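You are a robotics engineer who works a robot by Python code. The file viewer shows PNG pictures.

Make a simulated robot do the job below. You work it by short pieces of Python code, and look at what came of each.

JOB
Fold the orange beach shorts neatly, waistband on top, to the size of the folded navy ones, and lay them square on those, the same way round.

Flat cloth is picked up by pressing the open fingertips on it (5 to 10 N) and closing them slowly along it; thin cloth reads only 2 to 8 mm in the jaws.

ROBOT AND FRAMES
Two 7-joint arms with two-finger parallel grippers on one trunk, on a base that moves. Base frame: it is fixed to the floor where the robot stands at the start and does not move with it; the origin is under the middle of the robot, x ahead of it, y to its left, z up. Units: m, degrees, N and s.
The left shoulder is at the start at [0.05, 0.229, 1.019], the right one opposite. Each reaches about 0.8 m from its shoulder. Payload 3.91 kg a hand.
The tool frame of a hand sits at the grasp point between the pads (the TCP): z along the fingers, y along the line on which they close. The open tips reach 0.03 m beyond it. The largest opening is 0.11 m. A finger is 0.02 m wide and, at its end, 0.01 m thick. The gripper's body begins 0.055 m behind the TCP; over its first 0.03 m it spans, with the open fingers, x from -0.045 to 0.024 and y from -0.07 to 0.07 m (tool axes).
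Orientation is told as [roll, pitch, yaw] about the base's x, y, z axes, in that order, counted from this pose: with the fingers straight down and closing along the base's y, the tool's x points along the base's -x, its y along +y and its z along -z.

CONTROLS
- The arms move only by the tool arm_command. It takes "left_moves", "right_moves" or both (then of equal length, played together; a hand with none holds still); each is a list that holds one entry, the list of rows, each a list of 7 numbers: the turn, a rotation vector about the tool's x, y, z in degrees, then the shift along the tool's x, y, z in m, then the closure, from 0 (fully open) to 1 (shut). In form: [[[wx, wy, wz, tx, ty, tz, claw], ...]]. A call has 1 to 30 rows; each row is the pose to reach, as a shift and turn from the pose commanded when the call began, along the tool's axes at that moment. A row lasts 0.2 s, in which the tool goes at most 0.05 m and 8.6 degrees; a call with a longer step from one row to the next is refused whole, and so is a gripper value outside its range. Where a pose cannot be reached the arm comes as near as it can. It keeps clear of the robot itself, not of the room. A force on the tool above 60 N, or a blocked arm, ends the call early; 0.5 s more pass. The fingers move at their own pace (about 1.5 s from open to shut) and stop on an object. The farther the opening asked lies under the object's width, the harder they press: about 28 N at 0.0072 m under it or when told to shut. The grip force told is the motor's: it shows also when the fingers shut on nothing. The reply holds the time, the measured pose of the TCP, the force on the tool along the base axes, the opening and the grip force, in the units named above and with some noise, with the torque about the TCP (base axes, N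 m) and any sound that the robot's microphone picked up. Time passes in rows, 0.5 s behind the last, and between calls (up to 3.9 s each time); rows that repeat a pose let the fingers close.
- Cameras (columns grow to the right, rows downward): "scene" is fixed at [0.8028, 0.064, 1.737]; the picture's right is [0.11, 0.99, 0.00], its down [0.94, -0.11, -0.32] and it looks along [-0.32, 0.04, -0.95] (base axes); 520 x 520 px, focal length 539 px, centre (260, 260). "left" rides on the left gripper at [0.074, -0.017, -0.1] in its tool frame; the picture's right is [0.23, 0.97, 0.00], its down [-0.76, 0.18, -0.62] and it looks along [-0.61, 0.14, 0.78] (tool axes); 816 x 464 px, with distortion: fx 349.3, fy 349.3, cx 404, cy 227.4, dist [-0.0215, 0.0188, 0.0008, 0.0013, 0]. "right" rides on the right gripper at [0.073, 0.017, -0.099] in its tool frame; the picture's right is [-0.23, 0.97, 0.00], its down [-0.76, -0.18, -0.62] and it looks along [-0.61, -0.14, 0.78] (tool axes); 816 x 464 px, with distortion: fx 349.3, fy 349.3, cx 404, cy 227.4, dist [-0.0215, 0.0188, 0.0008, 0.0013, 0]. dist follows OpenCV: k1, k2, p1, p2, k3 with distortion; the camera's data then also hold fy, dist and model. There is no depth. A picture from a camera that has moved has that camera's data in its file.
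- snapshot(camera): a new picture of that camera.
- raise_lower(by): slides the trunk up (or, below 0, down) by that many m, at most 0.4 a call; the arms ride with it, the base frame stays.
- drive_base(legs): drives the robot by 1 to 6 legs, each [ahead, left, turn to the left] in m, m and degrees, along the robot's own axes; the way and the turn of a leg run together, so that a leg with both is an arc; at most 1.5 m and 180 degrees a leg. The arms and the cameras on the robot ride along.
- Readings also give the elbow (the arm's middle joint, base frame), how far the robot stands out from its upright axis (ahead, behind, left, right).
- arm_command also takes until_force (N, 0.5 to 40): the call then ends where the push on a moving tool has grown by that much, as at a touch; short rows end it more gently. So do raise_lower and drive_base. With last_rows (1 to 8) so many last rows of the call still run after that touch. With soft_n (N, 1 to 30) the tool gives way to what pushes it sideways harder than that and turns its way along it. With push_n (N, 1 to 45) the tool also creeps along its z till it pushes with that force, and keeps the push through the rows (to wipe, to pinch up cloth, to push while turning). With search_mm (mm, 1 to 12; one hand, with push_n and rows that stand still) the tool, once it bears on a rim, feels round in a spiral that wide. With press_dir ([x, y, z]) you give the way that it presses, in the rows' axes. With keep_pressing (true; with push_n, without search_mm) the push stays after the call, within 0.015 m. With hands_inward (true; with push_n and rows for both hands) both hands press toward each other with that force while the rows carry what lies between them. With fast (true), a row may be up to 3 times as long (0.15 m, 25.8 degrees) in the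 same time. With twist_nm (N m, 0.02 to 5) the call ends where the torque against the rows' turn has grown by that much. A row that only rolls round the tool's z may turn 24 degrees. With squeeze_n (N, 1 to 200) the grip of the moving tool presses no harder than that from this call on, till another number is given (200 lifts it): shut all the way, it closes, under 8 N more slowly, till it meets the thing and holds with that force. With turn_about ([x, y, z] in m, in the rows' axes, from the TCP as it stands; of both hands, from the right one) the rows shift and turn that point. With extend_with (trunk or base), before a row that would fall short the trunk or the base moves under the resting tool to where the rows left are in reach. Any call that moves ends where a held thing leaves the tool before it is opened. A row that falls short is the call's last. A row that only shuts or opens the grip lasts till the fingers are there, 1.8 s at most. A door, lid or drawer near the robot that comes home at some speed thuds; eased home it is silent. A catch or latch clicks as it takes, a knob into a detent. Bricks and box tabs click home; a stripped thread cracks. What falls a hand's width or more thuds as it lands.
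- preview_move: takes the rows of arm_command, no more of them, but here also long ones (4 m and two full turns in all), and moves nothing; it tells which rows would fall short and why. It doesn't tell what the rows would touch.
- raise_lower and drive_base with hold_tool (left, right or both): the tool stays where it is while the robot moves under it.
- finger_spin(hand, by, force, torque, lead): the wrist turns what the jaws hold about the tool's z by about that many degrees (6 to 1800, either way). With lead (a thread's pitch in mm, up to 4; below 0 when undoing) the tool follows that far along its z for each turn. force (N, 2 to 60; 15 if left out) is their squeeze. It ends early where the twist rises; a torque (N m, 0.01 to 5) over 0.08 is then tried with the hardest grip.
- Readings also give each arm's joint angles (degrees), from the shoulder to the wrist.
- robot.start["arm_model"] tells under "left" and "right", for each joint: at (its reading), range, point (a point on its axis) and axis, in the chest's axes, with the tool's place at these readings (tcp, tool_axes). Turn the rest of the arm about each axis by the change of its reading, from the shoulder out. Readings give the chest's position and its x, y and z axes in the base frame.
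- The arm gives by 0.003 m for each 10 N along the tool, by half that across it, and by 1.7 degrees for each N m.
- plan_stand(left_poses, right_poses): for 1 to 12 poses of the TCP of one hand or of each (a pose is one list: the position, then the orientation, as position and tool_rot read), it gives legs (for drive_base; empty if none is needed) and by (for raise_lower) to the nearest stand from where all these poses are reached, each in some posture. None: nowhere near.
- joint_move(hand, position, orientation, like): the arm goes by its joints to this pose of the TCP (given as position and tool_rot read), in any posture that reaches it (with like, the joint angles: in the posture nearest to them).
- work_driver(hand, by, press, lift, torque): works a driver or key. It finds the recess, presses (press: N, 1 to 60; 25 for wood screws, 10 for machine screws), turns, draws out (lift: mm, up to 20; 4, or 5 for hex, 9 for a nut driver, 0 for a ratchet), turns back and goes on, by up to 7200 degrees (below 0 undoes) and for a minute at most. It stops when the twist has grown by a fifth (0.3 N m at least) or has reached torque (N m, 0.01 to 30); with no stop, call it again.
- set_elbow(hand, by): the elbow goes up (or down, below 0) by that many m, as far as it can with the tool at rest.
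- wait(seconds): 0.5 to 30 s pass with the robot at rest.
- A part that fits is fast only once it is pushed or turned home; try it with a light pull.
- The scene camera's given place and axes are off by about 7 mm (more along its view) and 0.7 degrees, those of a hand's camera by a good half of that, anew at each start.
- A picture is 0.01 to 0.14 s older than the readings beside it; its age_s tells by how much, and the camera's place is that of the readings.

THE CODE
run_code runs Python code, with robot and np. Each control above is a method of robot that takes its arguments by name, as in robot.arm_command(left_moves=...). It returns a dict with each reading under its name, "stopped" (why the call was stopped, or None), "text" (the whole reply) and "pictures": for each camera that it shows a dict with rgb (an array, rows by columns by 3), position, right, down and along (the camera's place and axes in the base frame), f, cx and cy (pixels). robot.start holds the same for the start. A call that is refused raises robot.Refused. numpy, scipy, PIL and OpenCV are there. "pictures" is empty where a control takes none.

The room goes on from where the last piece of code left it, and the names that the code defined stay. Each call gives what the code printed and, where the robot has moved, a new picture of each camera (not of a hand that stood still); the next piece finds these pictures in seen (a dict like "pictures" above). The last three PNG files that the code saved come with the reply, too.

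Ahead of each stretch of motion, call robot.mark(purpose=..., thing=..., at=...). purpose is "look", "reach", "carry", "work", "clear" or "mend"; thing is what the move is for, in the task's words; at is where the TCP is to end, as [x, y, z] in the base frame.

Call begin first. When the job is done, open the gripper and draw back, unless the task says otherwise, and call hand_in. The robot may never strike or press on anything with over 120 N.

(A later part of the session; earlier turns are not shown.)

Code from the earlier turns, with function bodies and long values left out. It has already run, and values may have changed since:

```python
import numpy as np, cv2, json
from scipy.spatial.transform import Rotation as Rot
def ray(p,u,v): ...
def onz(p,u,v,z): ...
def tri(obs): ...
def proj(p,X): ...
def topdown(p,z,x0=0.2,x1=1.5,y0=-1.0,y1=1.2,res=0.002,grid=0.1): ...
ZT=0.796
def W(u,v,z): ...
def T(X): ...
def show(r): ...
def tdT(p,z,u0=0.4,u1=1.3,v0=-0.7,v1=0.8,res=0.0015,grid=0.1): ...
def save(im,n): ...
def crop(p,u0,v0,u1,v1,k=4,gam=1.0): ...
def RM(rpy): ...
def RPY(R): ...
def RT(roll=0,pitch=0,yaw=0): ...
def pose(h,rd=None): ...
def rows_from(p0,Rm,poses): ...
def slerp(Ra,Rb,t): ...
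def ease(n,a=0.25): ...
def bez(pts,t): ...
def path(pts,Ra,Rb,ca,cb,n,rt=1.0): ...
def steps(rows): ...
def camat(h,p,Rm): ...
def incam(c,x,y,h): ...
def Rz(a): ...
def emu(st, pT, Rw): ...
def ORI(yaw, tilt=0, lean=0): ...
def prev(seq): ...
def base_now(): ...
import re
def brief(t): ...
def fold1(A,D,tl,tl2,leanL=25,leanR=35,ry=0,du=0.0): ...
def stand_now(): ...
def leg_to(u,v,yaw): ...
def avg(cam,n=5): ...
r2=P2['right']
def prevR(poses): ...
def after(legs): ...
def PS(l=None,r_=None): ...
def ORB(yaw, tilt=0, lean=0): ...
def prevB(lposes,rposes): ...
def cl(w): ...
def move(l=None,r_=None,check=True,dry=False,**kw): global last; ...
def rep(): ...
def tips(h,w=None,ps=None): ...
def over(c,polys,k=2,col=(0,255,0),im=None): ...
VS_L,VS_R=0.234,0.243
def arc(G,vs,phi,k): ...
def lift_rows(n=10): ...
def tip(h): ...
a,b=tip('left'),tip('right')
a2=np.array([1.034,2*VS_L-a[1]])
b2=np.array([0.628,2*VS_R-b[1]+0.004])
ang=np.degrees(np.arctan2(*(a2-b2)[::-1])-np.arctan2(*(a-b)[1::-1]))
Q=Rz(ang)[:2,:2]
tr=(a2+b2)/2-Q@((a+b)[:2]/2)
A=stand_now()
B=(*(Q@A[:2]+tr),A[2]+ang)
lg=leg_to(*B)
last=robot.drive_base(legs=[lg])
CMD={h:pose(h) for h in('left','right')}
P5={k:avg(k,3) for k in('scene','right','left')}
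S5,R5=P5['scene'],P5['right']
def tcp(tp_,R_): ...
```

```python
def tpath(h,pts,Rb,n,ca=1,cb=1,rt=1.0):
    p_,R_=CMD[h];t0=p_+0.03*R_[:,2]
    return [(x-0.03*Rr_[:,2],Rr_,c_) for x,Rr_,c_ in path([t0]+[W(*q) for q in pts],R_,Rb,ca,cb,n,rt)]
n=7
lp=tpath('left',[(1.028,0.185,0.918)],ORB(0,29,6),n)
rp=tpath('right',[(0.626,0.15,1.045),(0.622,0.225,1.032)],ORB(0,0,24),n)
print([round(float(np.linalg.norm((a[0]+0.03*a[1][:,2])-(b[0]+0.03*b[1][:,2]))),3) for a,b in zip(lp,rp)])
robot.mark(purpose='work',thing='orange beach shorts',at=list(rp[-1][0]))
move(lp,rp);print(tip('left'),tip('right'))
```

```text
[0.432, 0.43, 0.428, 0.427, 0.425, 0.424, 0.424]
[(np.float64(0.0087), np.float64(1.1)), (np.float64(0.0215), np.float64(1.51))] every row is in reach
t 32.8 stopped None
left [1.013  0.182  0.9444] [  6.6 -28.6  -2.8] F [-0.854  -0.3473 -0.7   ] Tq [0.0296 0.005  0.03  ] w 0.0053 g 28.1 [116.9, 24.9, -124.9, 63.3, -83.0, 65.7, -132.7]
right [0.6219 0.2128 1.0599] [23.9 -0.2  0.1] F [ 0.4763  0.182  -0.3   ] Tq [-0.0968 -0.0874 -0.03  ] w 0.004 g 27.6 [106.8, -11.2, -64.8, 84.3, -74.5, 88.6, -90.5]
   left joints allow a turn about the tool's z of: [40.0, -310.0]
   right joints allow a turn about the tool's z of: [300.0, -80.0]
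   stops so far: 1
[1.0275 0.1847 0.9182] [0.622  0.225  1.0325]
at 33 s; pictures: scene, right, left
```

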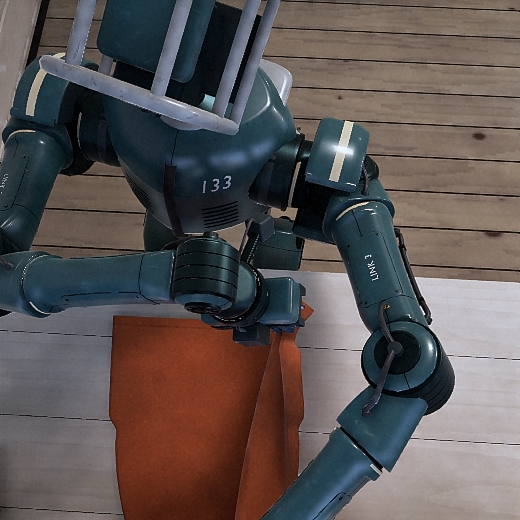

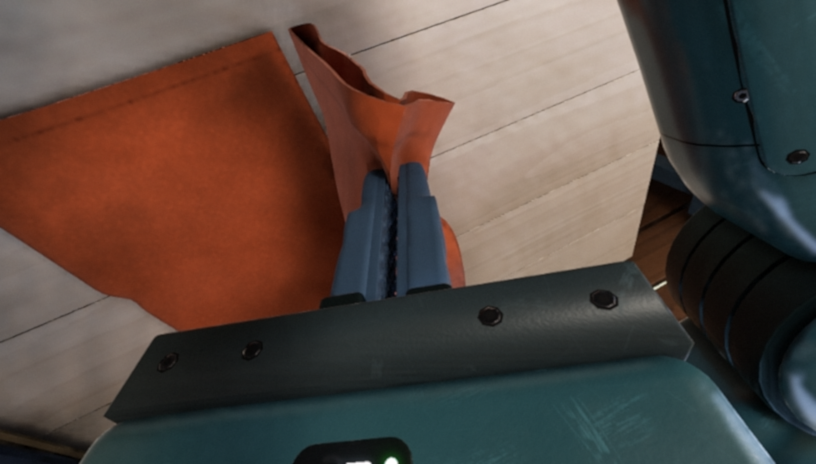

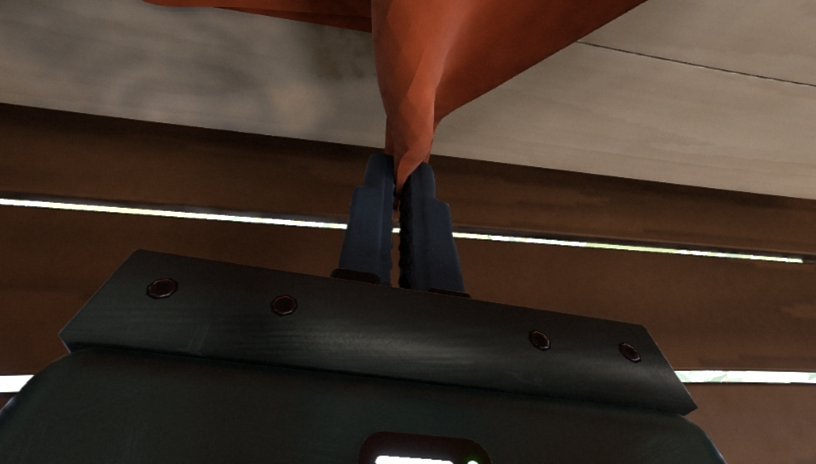

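```python
n=14
lp=tpath('left',[(1.029,0.175,0.905),(1.030,0.11,0.85),(1.030,0.091,0.826)],ORB(0,32,26),n)
rp=tpath('right',[(0.622,0.205,0.995),(0.622,0.03,0.865),(0.622,-0.020,0.820)],ORB(-15,0,40),n)
print([round(float(np.linalg.norm((a[0]+0.03*a[1][:,2])-(b[0]+0.03*b[1][:,2]))),3) for a,b in zip(lp,rp)])
robot.mark(purpose='work',thing='orange beach shorts',at=list(rp[-1][0]))
move(lp,rp);print(tip('left'),tip('right'))
```

```text
[0.422, 0.42, 0.417, 0.415, 0.413, 0.412, 0.412, 0.412, 0.413, 0.415, 0.417, 0.42, 0.422, 0.423]
[(np.float64(0.0122), np.float64(1.76)), (np.float64(0.029), np.float64(1.91))] every row is in reach
t 36.2 stopped None
left [1.0138 0.0791 0.8493] [ 30.  -28.5 -15.2] F [-2.9747 -0.4017 -0.8   ] Tq [-0.0049 -0.0312  0.03  ] w 0.0053 g 28.0 [99.9, 0.0, -125.8, 42.3, -97.9, 73.6, -128.5]
right [ 0.6228 -0.0394  0.8428] [ 39.2   9.4 -11.6] F [1.7719 1.5167 0.1   ] Tq [-0.0457 -0.1497 -0.08  ] w 0.0039 g 27.7 [64.8, 47.3, -68.0, 124.7, -82.2, 66.9, -106.9]
   left joints allow a turn about the tool's z of: [40.0, -300.0]
   right joints allow a turn about the tool's z of: [280.0, -60.0]
   stops so far: 1
[1.0297 0.0903 0.8265] [ 0.6229 -0.0201  0.8199]
at 36 s; pictures: scene, right, left
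```

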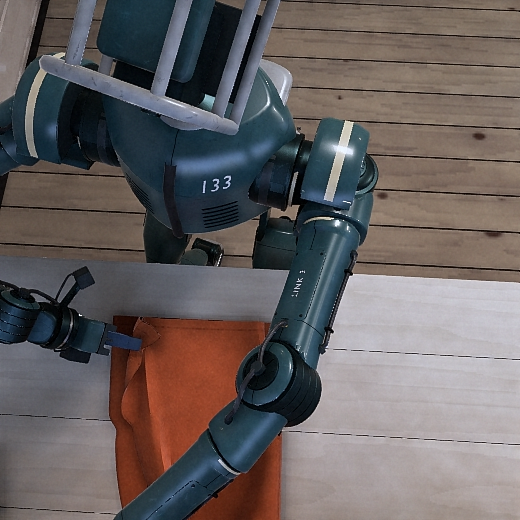

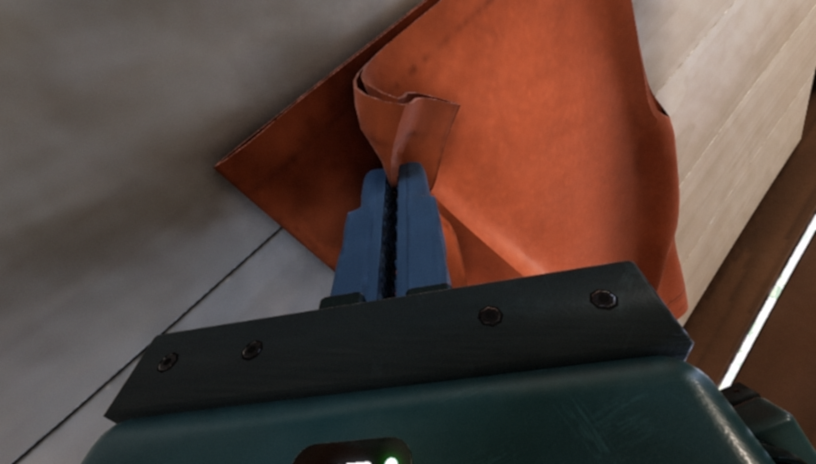

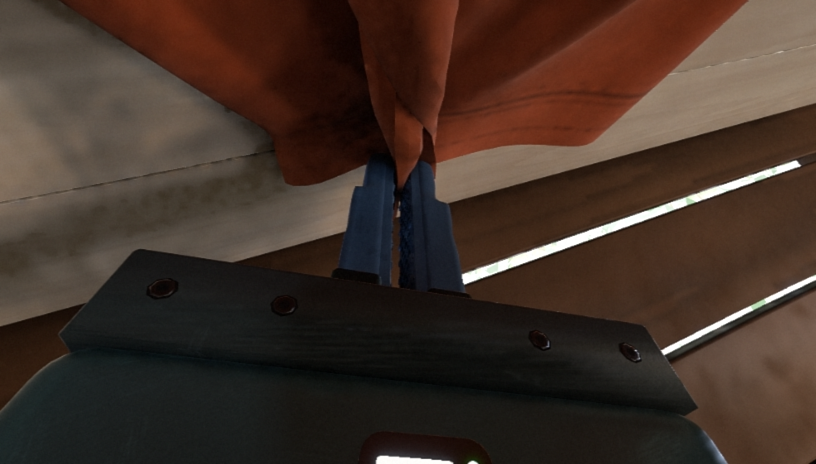

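```python
P6={k:avg(k,3) for k in('scene','right','left')}
save(crop(P6['scene'],90,290,320,520,4,0.8),'a.png');save(crop(P6['right'],200,0,720,330,2,0.8),'b.png');save(crop(P6['left'],100,0,760,240,2,0.7),'c.png')
print(T(onz(P6['scene'],265,322,0.803)),T(onz(P6['scene'],281,480,0.81)),T(onz(P6['left'],590,146,0.81)),T(onz(P6['left'],286,184,0.81)))
```

```text
[0.5815 0.1949 0.803 ] [0.8374 0.2336 0.81  ] [1.0831 0.2516 0.81  ] [1.0431 0.0436 0.81  ]
at 36 s; pictures: a.png, b.png, c.png
```

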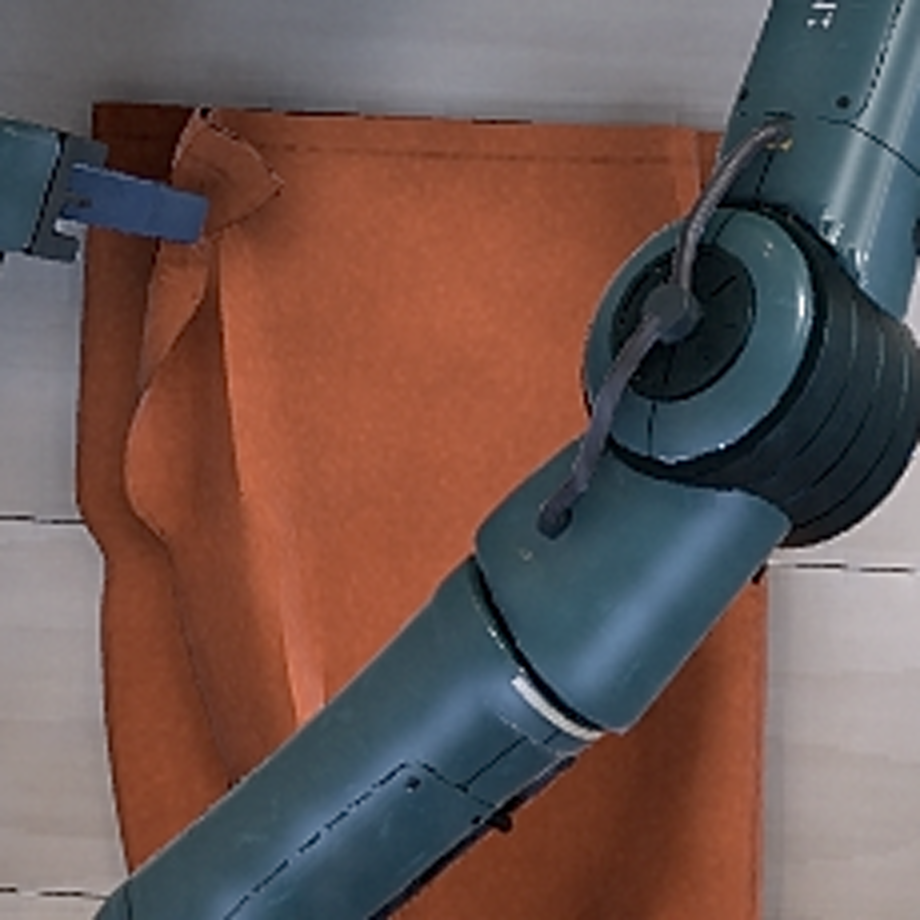

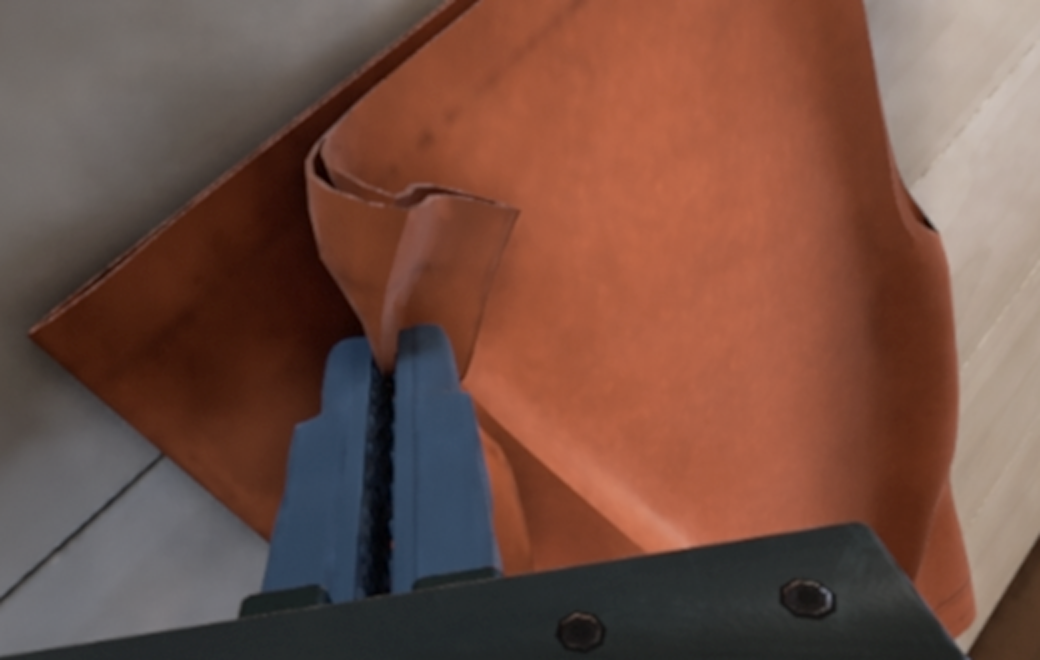

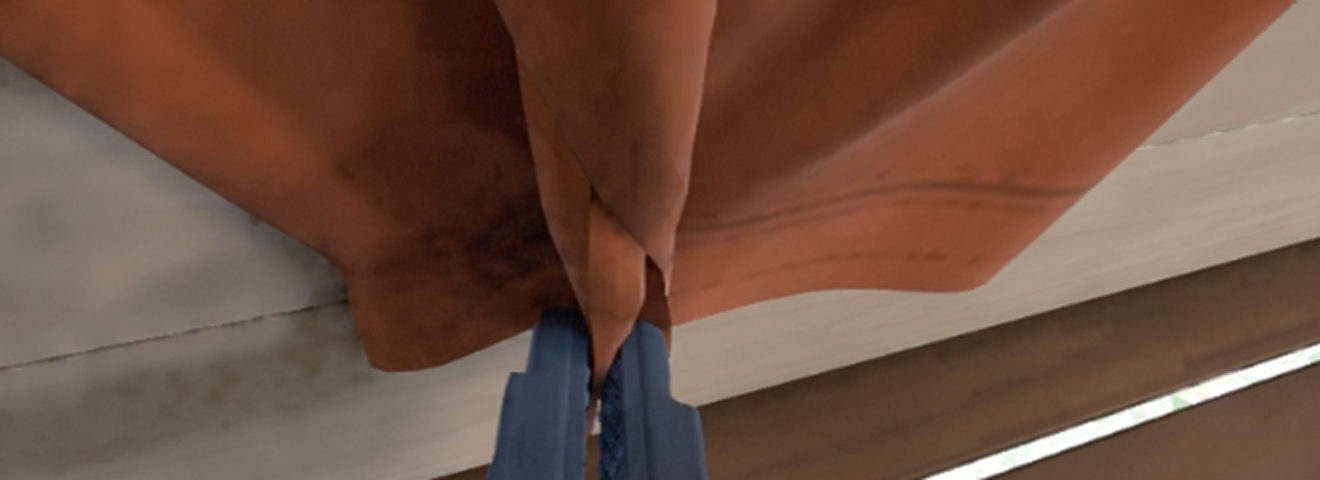

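```python
def keyed(h,keys):
    # keys: (tip in table coords, R, opening)
    return [(W(*t_)-0.03*R_[:,2],R_,cl(w)) for t_,R_,w in keys]
RLr=ORB(0,32,26);RRr=ORB(-15,0,40)
lk=[((1.030,0.089,0.828),RLr,0.015),((1.030,0.084,0.831),RLr,0.026),((1.030,0.074,0.834),RLr,0.036),((1.029,0.060,0.835),ORB(0,32,23),0.036),((1.028,0.044,0.836),ORB(0,33,20),0.036),((1.026,0.028,0.838),ORB(0,34,16),0.036),((1.022,0.012,0.845),ORB(0,34,12),0.04),((1.012,0.002,0.865),ORB(2,33,8),0.045),((0.995,0.005,0.895),ORB(5,30,4),0.05),((0.975,0.02,0.92),ORB(8,26,0),0.05),((0.965,0.03,0.93),ORB(10,24,0),0.05)]
rk=[((0.622,-0.022,0.822),RRr,0.015),((0.622,-0.027,0.825),RRr,0.026),((0.622,-0.037,0.827),RRr,0.036),((0.620,-0.052,0.827),ORB(-15,0,38),0.036),((0.617,-0.069,0.826),ORB(-15,0,35),0.036),((0.614,-0.087,0.827),ORB(-15,0,32),0.036),((0.613,-0.105,0.834),ORB(-17,0,27),0.04),((0.617,-0.118,0.856),ORB(-21,0,21),0.045),((0.628,-0.122,0.885),ORB(-26,0,15),0.05),((0.645,-0.12,0.91),ORB(-31,0,9),0.05),((0.655,-0.117,0.92),ORB(-35,0,6),0.05)]
lp=keyed('left',lk);rp=keyed('right',rk)
robot.mark(purpose='clear',thing='orange beach shorts',at=list(rp[-1][0]))
move(lp,rp);print(tip('left'),tip('right'))
```

```text
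[(np.float64(0.0357), np.float64(6.68)), (np.float64(0.0319), np.float64(7.81))] every row is in reach
t 39.2 stopped None
left [0.9527 0.0271 0.9572] [  0.1 -24.1  10.1] F [ 0.0334 -0.1972 -0.3   ] Tq [ 0.0231 -0.0164  0.    ] w 0.0496 g 0.1 [111.8, 7.5, -110.8, 55.1, -84.6, 79.3, -111.6]
right [ 0.6552 -0.1199  0.9497] [  4.8   3.2 -35. ] F [-0.0986 -0.0167 -0.2   ] Tq [-0.0065 -0.0214 -0.01  ] w 0.0496 g 0.0 [94.4, 39.3, -72.3, 113.2, -75.9, 102.2, -80.7]
   left joints allow a turn about the tool's z of: [60.0, -280.0]
   right joints allow a turn about the tool's z of: [260.0, -90.0]
   stops so far: 1
[0.9648 0.0293 0.9298] [ 0.6552 -0.1169  0.9199]
at 39 s; pictures: scene, right, left
```

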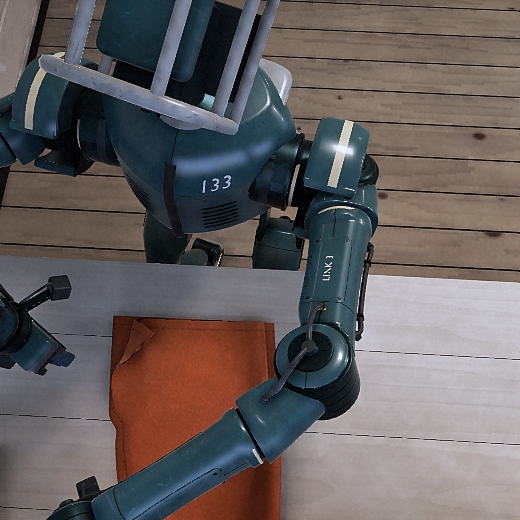

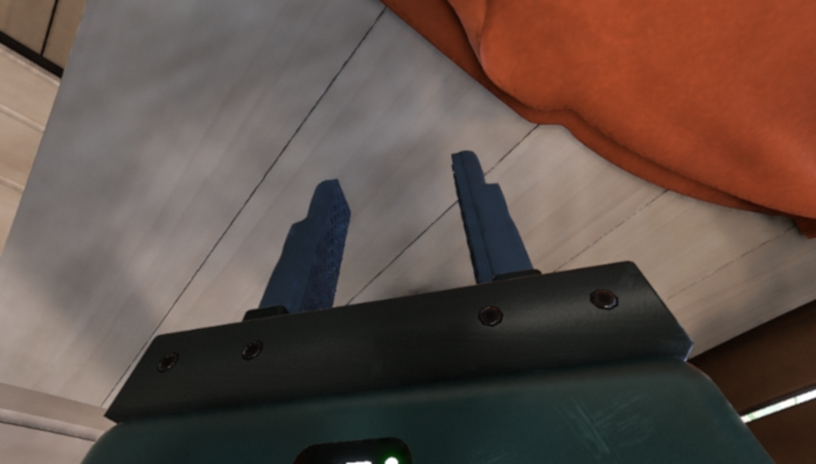

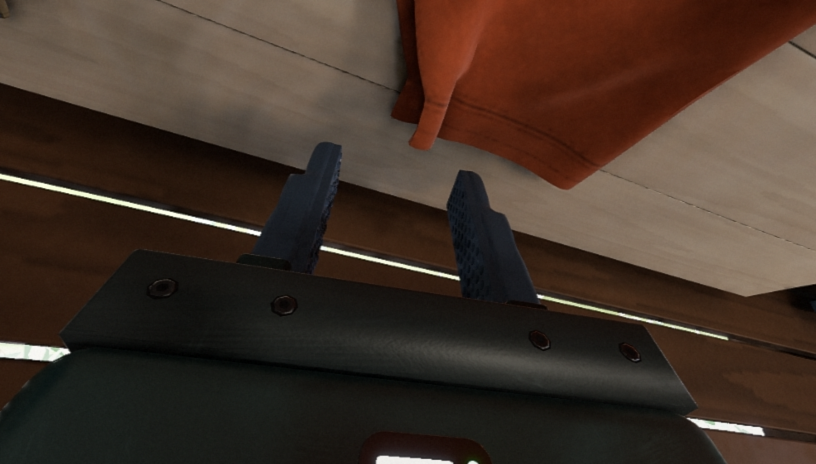

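```python
P7={k:avg(k,5) for k in('scene','right','left')}
save(crop(P7['scene'],100,305,200,435,8,0.8),'a.png');save(crop(P7['right'],380,0,816,250,3,0.8),'b.png');save(crop(P7['left'],370,0,620,200,5,0.7),'c.png')
```

```text
at 39 s; pictures: a.png, b.png, c.png
```

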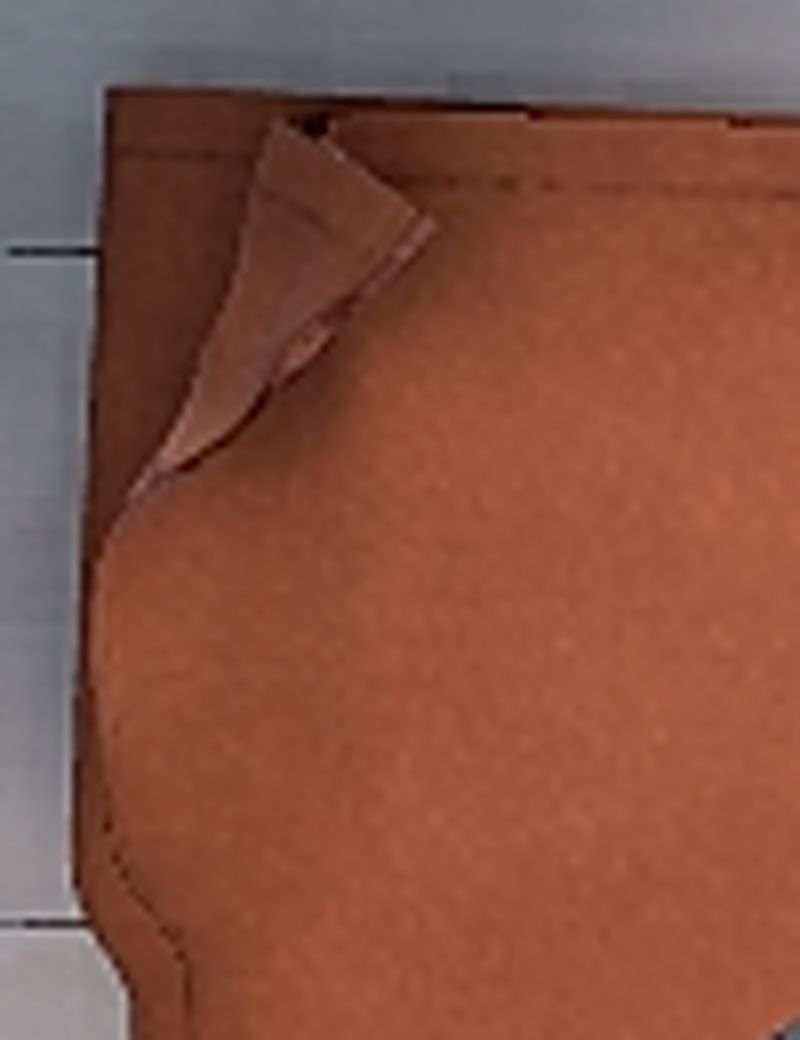

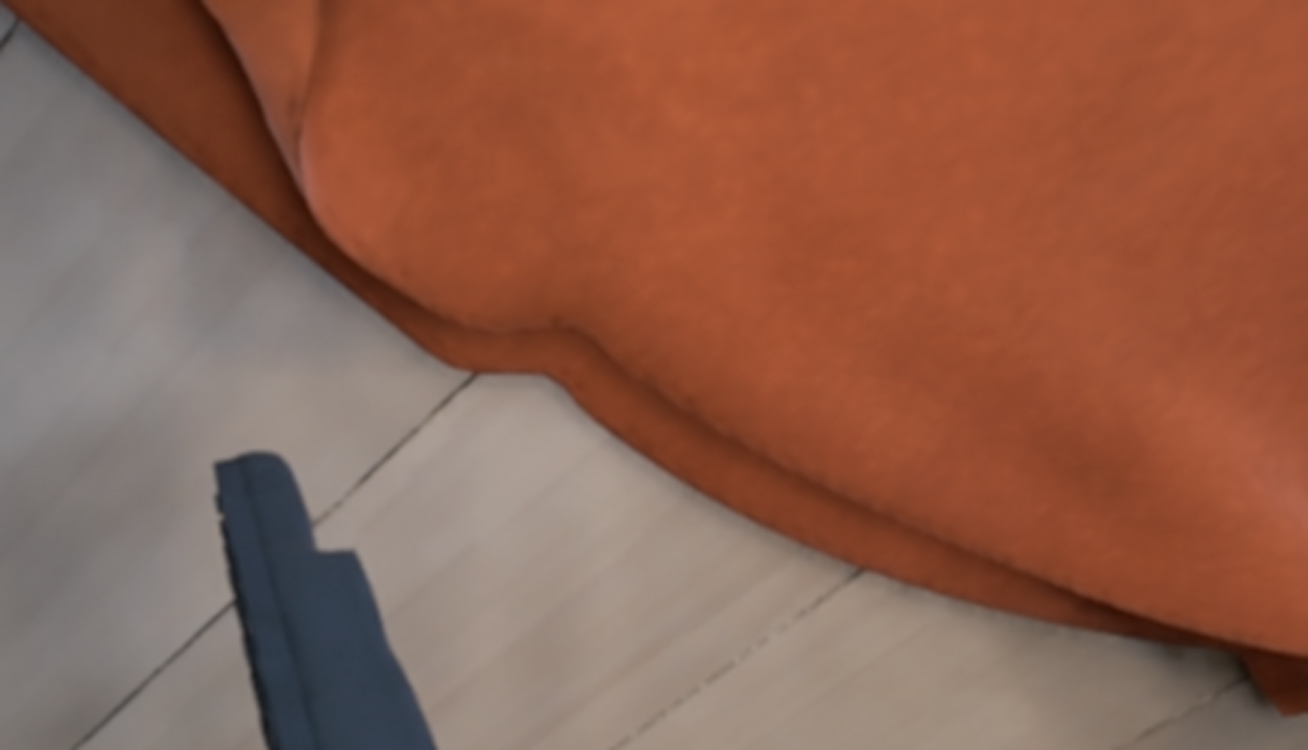

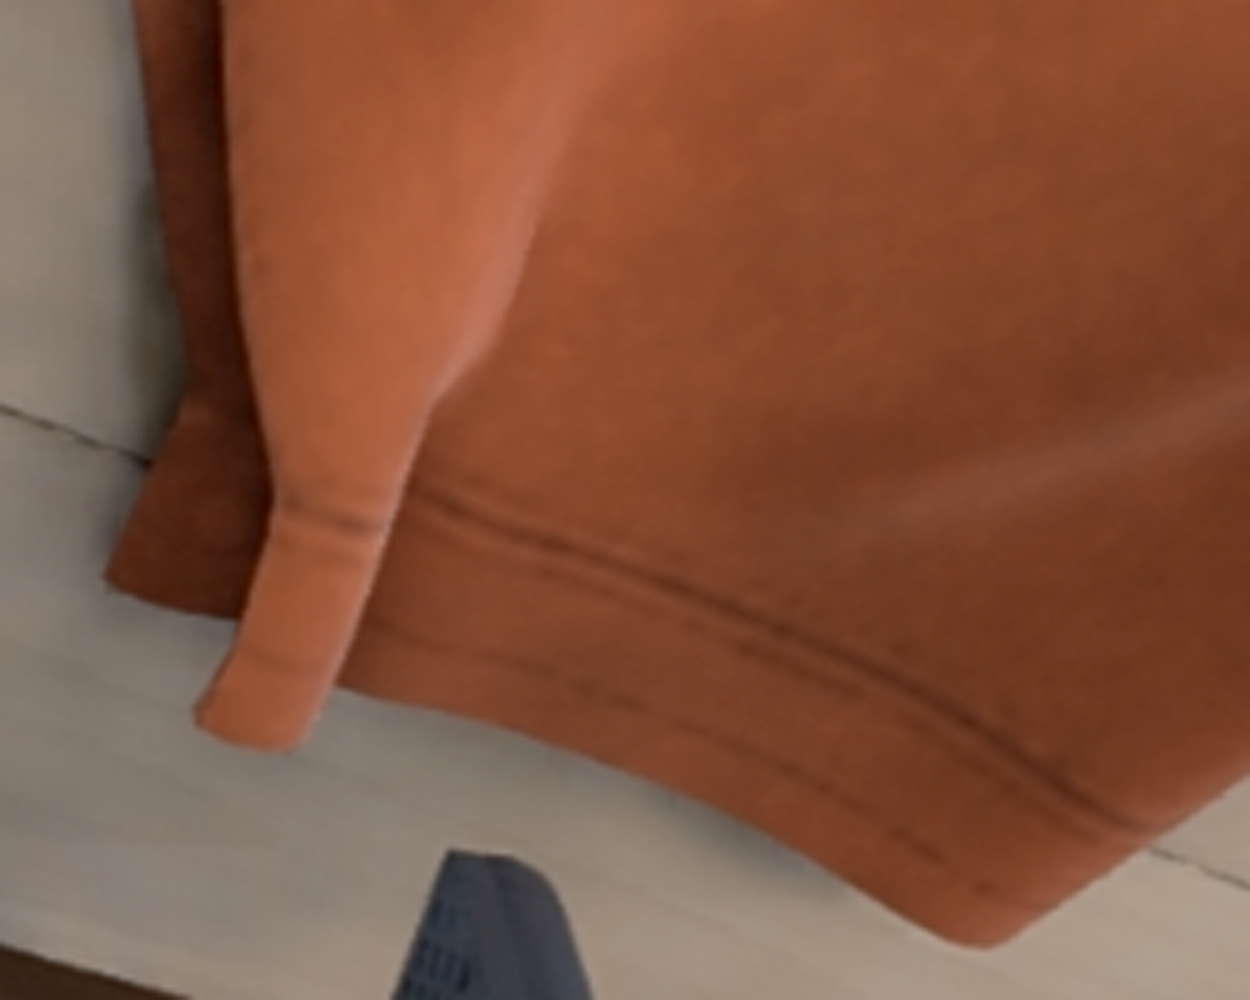

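```python
S7=P7['scene']
for z in(0.81,0.83): print(z,[T(onz(S7,100+a/8-0.44,305+b/8-0.44,z))[:2] for a,b in((435,222),(275,120),(95,570),(320,330))])
n=10
lp=tpath('left',[(0.99,0.08,0.915),(1.025,0.115,0.872)],ORB(0,27,0),n,cl(0.05),cl(0.012))
rp=tpath('right',[(0.635,-0.03,0.915),(0.622,0.035,0.858)],ORB(-103,0,0),n,cl(0.05),cl(0.016))
robot.mark(purpose='mend',thing='turned-up corners of the orange shorts',at=list(rp[-1][0]))
move(lp,rp);print(tip('left'),tip('right'))
```

```text
0.81 [array([0.6117, 0.0033]), array([ 0.5912, -0.0342]), array([ 0.6895, -0.0598]), array([ 0.6364, -0.0186])]
0.83 [array([0.6153, 0.0075]), array([ 0.5953, -0.0292]), array([ 0.6915, -0.0542]), array([ 0.6395, -0.014 ])]
[(np.float64(0.0148), np.float64(1.27)), (np.float64(0.0212), np.float64(8.33))] every row is in reach
t 41.9 stopped None
left [1.0119 0.115  0.8991] [  0.1 -27.   -0.2] F [ 0.2306 -0.1638 -0.3   ] Tq [ 0.0214 -0.0065  0.    ] w 0.0135 g 0.0 [105.6, 20.4, -112.3, 58.2, -89.8, 66.2, -128.1]
right [0.6223 0.0348 0.8875] [  -0.1   -0.2 -103. ] F [ 0.1153 -0.0819  0.4   ] Tq [0.0099 0.0017 0.    ] w 0.0177 g 0.0 [97.0, 11.9, -85.4, 112.1, -81.2, 93.2, 11.1]
   left joints allow a turn about the tool's z of: [40.0, -300.0]
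   right joints allow a turn about the tool's z of: [210.0, -180.0]
   stops so far: 1
[1.0255 0.115  0.8724] [0.6222 0.0347 0.8575]
at 42 s; pictures: scene, right, left
```

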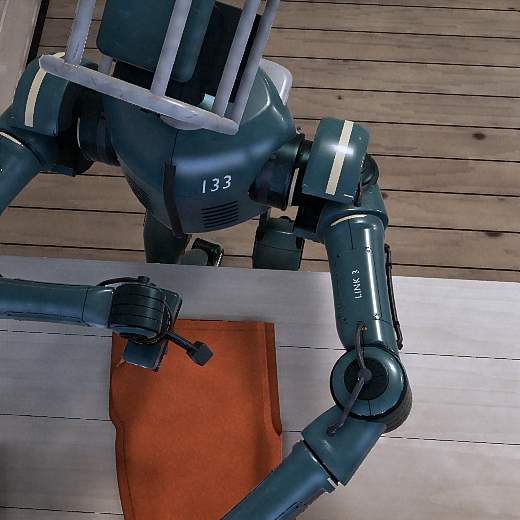

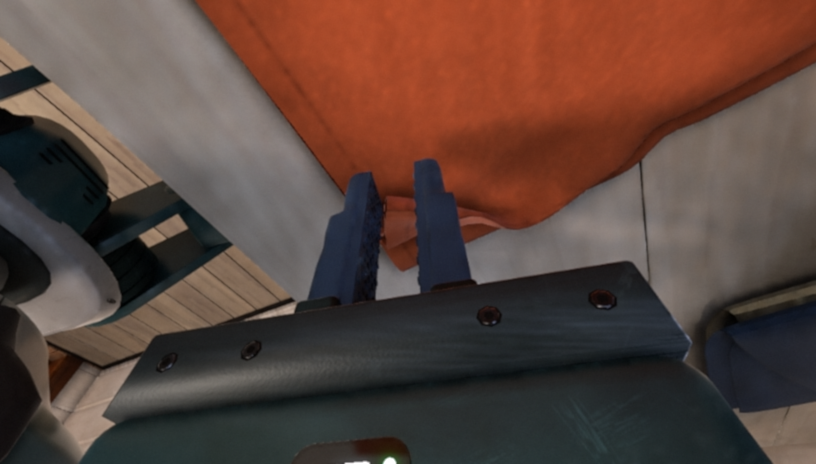

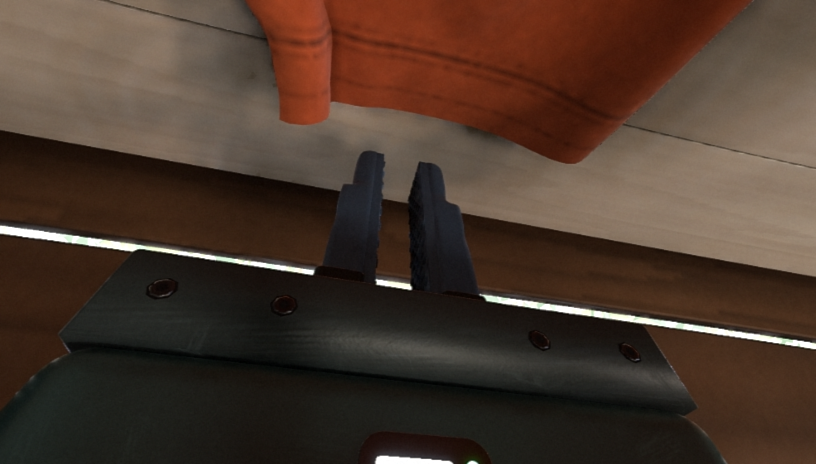

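```python
P8={k:avg(k,4) for k in('scene','right','left')}
save(crop(P8['left'],220,0,640,180,3,0.8),'a.png');save(crop(P8['right'],330,140,570,290,5,0.7),'b.png')
L7,L8=P7['left'],P8['left']
for nm,o in dict(humpfar=[(L7,421,149),(L8,303,124)],humpseam=[(L7,437,103),(L8,303,43)],spinecorner=[(L7,567,189),(L8,572,163)],spineseam=[(L7,598,166),(L8,618,120)],base=[(L7,453,97),(L8,334,35)]).items():
    X,e=tri(o);print(nm,T(X),e)
print('bottom corner',T(onz(L7,391,115,0.80)),T(onz(L7,391,115,0.81)))
```

```text
humpfar [1.038  0.0662 0.8432] [0.0008, 0.0008]
humpseam [1.0088 0.0637 0.8243] [0.0007, 0.0007]
spinecorner [1.0414 0.2123 0.8275] [0.0011, 0.0011]
spineseam [1.0141 0.2209 0.8171] [0.0012, 0.0012]
base [1.0077 0.0752 0.8148] [0.0016, 0.0016]
bottom corner [1.0569 0.0442 0.8   ] [1.0473 0.0418 0.81  ]
at 42 s; pictures: a.png, b.png
```

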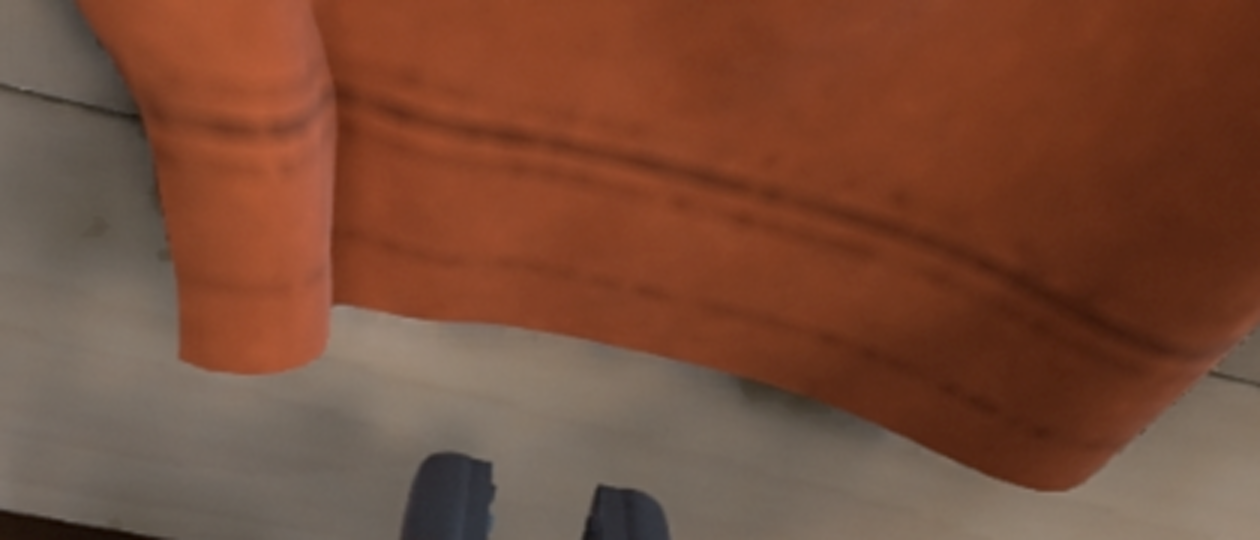

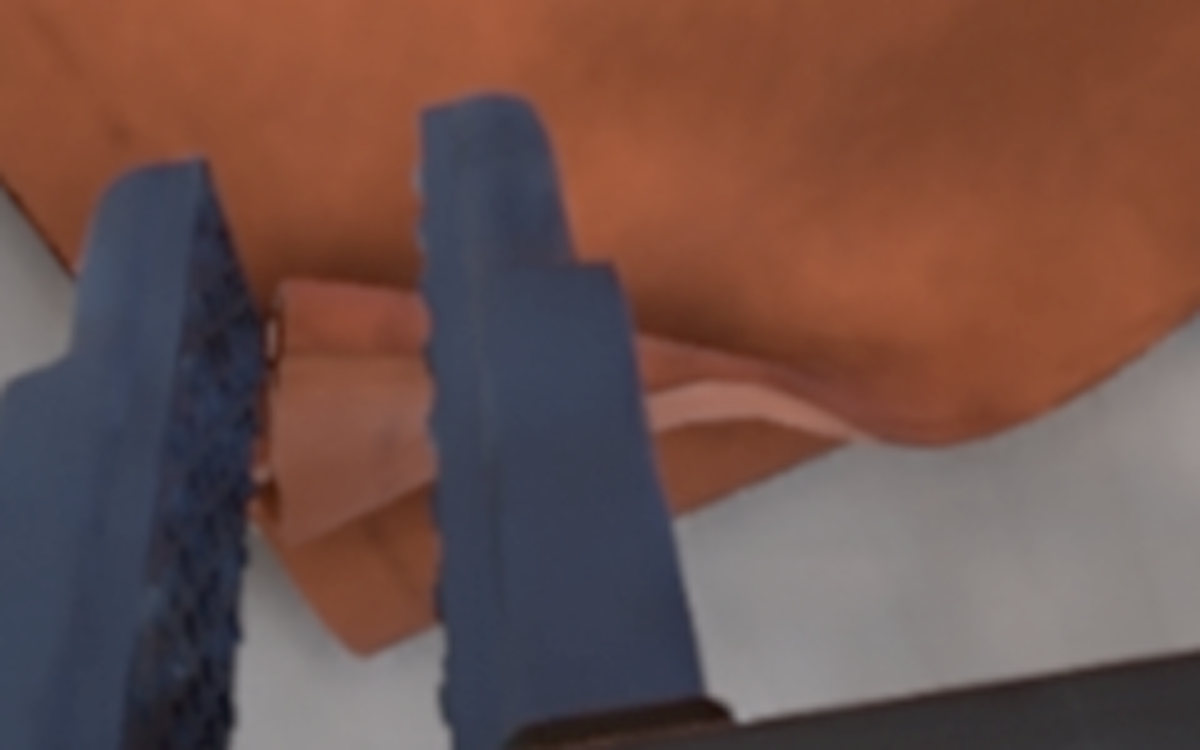

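```python
RS=ORB(-103,0,0);w=0.0165
rk=[((0.624,0.036,0.845),RS,w),((0.624,0.034,0.826),RS,w),((0.622,0.024,0.816),RS,w),((0.619,0.010,0.815),RS,w),((0.616,-0.004,0.815),RS,w),((0.612,-0.018,0.815),RS,w),((0.609,-0.032,0.815),RS,w),((0.606,-0.046,0.815),RS,w),((0.603,-0.060,0.815),RS,w),((0.600,-0.074,0.814),RS,w),((0.597,-0.089,0.814),RS,w),((0.596,-0.104,0.82),RS,w),((0.602,-0.112,0.845),ORB(-101),0.025),((0.625,-0.108,0.875),ORB(-98),0.035),((0.66,-0.09,0.897),ORB(-95),0.045),((0.70,-0.066,0.905),ORB(-92),0.055),((0.735,-0.045,0.905),ORB(-90),0.06),((0.755,-0.035,0.903),ORB(-90),0.06)]
rp=keyed('right',rk);n=len(rp)
lp=tpath('left',[(0.97,0.16,0.93),(0.84,0.205,0.915)],ORB(85,0,0),n,cl(0.0135),cl(0.06))
robot.mark(purpose='mend',thing='turned-up hem corner of the orange shorts',at=list(W(0.597,-0.089,0.844)))
move(lp,rp);print(tip('left'),tip('right'))
```

```text
[(np.float64(0.014), np.float64(5.99)), (np.float64(0.0473), np.float64(3.0))] every row is in reach
t 45.9 stopped None
left [0.84   0.2051 0.9452] [ 0.  -0.2 85.1] F [-0.0986 -0.0167  0.    ] Tq [-0.0082 -0.0115  0.    ] w 0.0595 g 0.1 [121.6, 42.5, -114.6, 90.3, -67.4, 88.2, -39.9]
right [ 0.7549 -0.0347  0.9332] [  0.   -0.1 -89.8] F [-0.0334  0.1972  0.    ] Tq [-0.0279 -0.0149  0.    ] w 0.06 g 0.0 [100.7, 14.9, -85.4, 85.0, -80.3, 98.2, -31.6]
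   left joints allow a turn about the tool's z of: [130.0, -220.0]
   right joints allow a turn about the tool's z of: [230.0, -140.0]
   stops so far: 1
[0.84   0.2052 0.9152] [ 0.7549 -0.0348  0.9032]
at 46 s; pictures: scene, right, left
```

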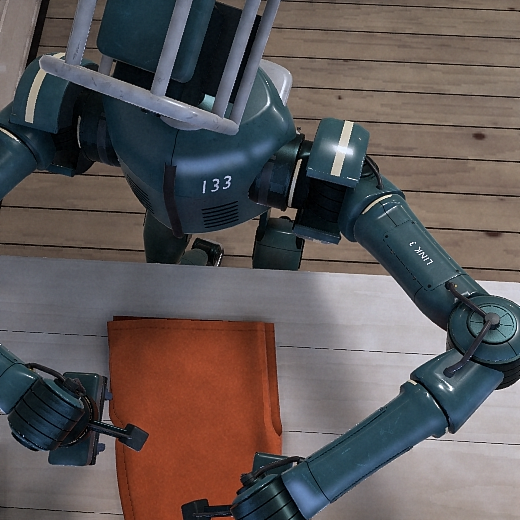

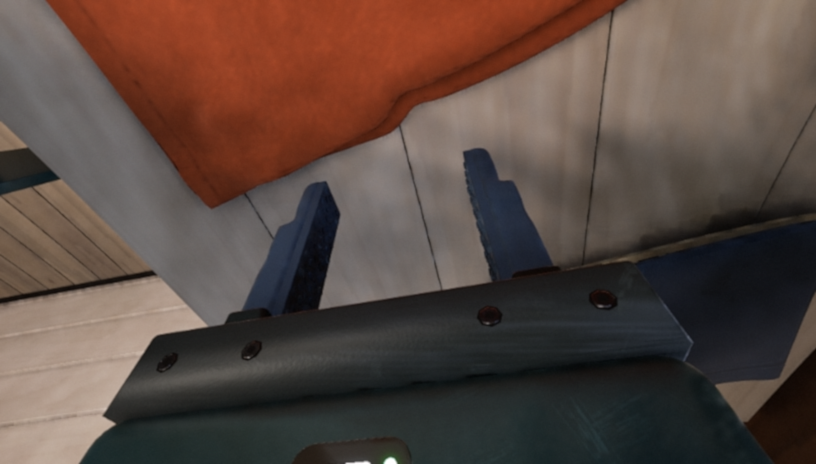

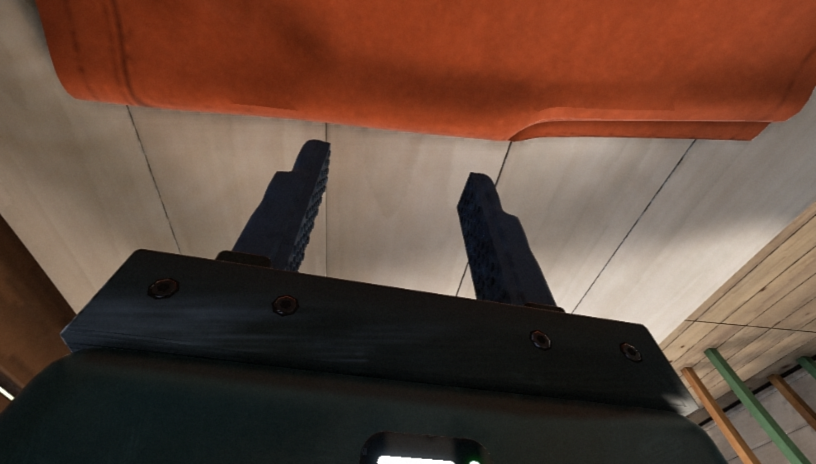

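```python
P9={k:avg(k,4) for k in('scene','right','left')}
ims=[tdT(P9[k],0.805,0.54,1.12,-0.15,0.3,0.0009,0.05) for k in('scene','right','left')]
save(np.hstack(ims),'a.png');save(crop(P9['right'],300,0,660,170,4,0.7),'b.png')
```

```text
at 46 s; pictures: a.png, b.png
```

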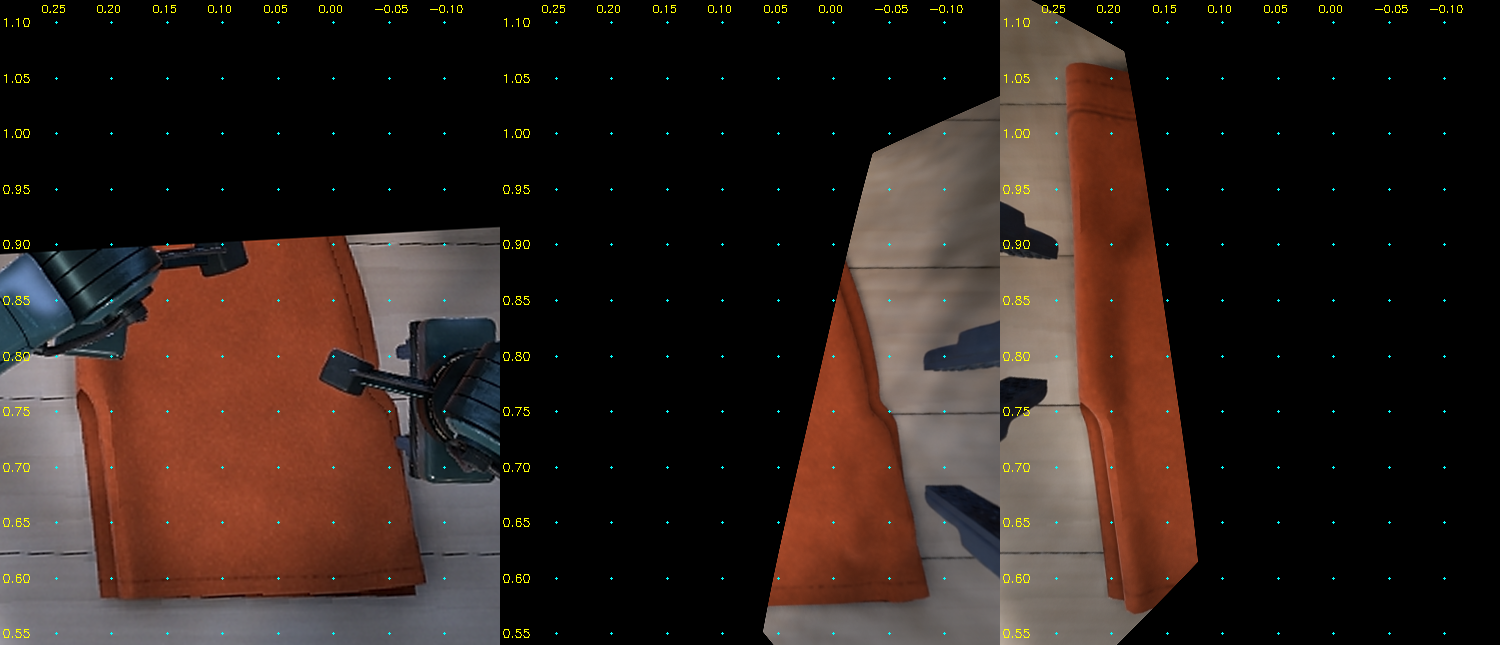

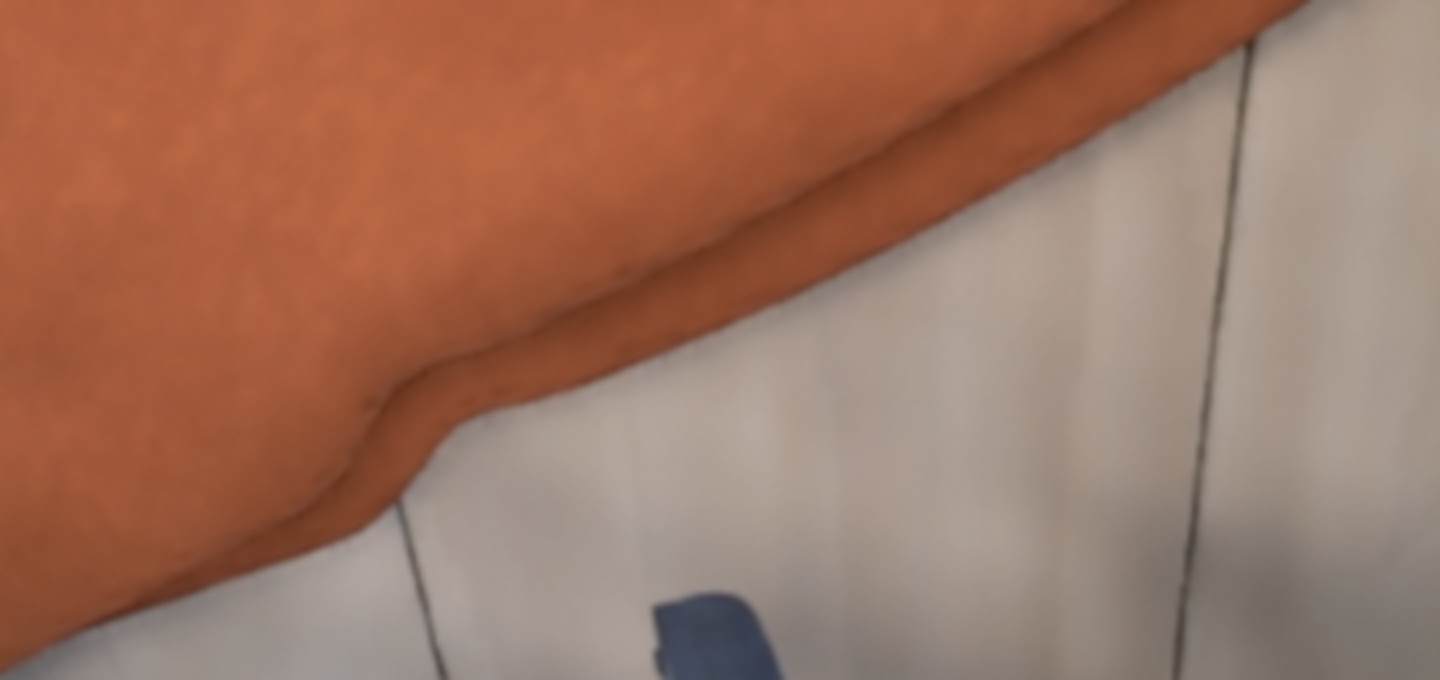

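```python
for z in(0.812,0.818,0.824):
    q={nm:T(onz(r2,250+a/4-0.375,20+b/4-0.375,z))[:2] for nm,(a,b) in dict(fn=(738,92),ff=(1165,820),wf=(545,1113),wn=(205,836),h1=(97,428)).items()}
    e_=q['fn']-q['ff'];s_=q['wf']-q['ff'];print(z,q,np.linalg.norm(e_),np.degrees(np.arctan2(-e_[1],-e_[0])),np.linalg.norm(s_),np.degrees(np.arctan2(s_[1],s_[0])))
HN=11.3;O=np.array([1.074,-0.201]);Ee=-np.array([np.cos(np.radians(HN)),np.sin(np.radians(HN))]);Ss=np.array([np.sin(np.radians(HN)),-np.cos(np.radians(HN))])
def ORC(h,head,tilt,lean):
    # head: heading from the outer edge to the spine; lean: hand leans to the left of that heading
    ax=W(np.cos(np.radians(head)),np.sin(np.radians(head)),0)
    return Rot.from_rotvec(-np.radians(lean)*ax).as_matrix()@(RT(0,-tilt,head) if h=='left' else RT(0,tilt,head-180))
SP=0.206
def pair(cen,z,head,tilt,lean,sp=None):
    d=np.array([np.cos(np.radians(head)),np.sin(np.radians(head))])*(sp or SP)/2;out=[]
    for h,sg in(('left',1),('right',-1)):
        R_=ORC(h,head,tilt,lean);out.append((T(W(*(np.array(cen)+sg*d),z)-0.03*R_[:,2]),R_))
    return out
def cenN(s_): return O+(0.03+SP/2)*Ee+s_*Ss
def seq2(C,t0,t1,t2,l1,l2):
    N=(*stand_now()[:3],0)
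    seq=[(N,*pair((0.79,0.095),0.83,90,t0,0)),(N,*pair((0.79,0.095),0.805,90,t0,0)),(N,*pair((0.79,0.095),0.95,90,t0,0)),(N,*pair((0.79,0.08),1.07,80,t0,0)),(N,*pair((0.84,0.03),1.08,55,(t0+t1)/2,l1/2))]
    seq+=[(C,*pair(cenN(0.265),1.08,HN,t1,l1)),(C,*pair(cenN(0.18),0.99,HN,(2*t1+t2)/3,(2*l1+l2)/3)),(C,*pair(cenN(0.09),0.9,HN,(t1+2*t2)/3,(l1+2*l2)/3)),(C,*pair(cenN(0.02),0.84,HN,t2,l2)),(C,*pair(cenN(-0.02),0.87,HN,t2,l2*0.6))]
    return seq
def short(t): return ' | '.join(re.sub(r'would fall short: |degrees.*','',x) for x in brief(t).split('\n'))
for C in((0.325,-0.30,-25,0),(0.325,-0.30,-35,0),(0.325,-0.22,-35,0),(0.325,-0.22,-25,0),(0.325,-0.28,-30,0.08)):
    for t1,t2,l1,l2 in((35,30,20,35),(42,35,20,30)):
        print(C,t1,t2,l1,l2,short(prev(seq2(C,20,t1,t2,l1,l2))))
```

```text
0.812 {'fn': array([ 0.8066, -0.254 ]), 'ff': array([ 1.0799, -0.2005]), 'wf': array([ 1.1382, -0.4639]), 'wn': array([ 0.9489, -0.5003]), 'h1': array([ 0.8132, -0.4401])} 0.27856132196425515 11.071405585776505 0.26978712949975897 -77.51971467417539
0.818 {'fn': array([ 0.8049, -0.254 ]), 'ff': array([ 1.0736, -0.2014]), 'wf': array([ 1.1309, -0.4603]), 'wn': array([ 0.9449, -0.4961]), 'h1': array([ 0.8114, -0.4368])} 0.2738050102631012 11.071405585776498 0.2651806332647033 -77.51971467417548
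0.824 {'fn': array([ 0.8033, -0.2539]), 'ff': array([ 1.0673, -0.2022]), 'wf': array([ 1.1236, -0.4566]), 'wn': array([ 0.9408, -0.4918]), 'h1': array([ 0.8097, -0.4336])} 0.2690486985619476 11.07140558577648 0.26057413702964755 -77.51971467417553
(0.325, -0.3, -25, 0) 35 30 20 35 left hand row 6 (row 6: the arm is stretched; short by 0.033 m and 5.0  | right hand row 9, 10 (row 9: joint 2 at its end ; short by 0.078 m and 5.0 
(0.325, -0.3, -25, 0) 42 35 20 30 left hand row 6 (row 6: the arm is stretched; short by 0.006 m and 1.0  | right hand row 9, 10 (row 9: joint 2 at its end ; short by 0.046 m and 2.0 
(0.325, -0.3, -35, 0) 35 30 20 35 right hand row 8, 9, 10 (row 8: joint 2 at its end ; short by 0.076 m and 4.0 
(0.325, -0.3, -35, 0) 42 35 20 30 right hand row 8, 9, 10 (row 8: joint 2 at its end ; short by 0.037 m and 1.0 
(0.325, -0.22, -35, 0) 35 30 20 35 left hand row 6 (row 6: joint 4 at its end ; short by 0.044 m and 5.0  | right hand row 9, 10 (row 9: joint 2 at its end ; short by 0.064 m and 4.0 
(0.325, -0.22, -35, 0) 42 35 20 30 left hand row 6 (row 6: the arm is stretched; short by 0.021 m and 2.0  | right hand row 9, 10 (row 9: joint 2 at its end ; short by 0.025 m and 1.0 
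(0.325, -0.22, -25, 0) 35 30 20 35 left hand row 6, 7 (row 6: the arm is stretched; short by 0.1 m and 14.0 
(0.325, -0.22, -25, 0) 42 35 20 30 left hand row 6, 7 (row 6: the arm is stretched; short by 0.084 m and 11.0 
(0.325, -0.28, -30, 0.08) 35 30 20 35 right hand row 9, 10 (row 9: joint 2 at its end ; short by 0.095 m and 6.0 
(0.325, -0.28, -30, 0.08) 42 35 20 30 right hand row 9, 10 (row 9: joint 2 at its end ; short by 0.06 m and 3.0
at 46 s; pictures: scene
```

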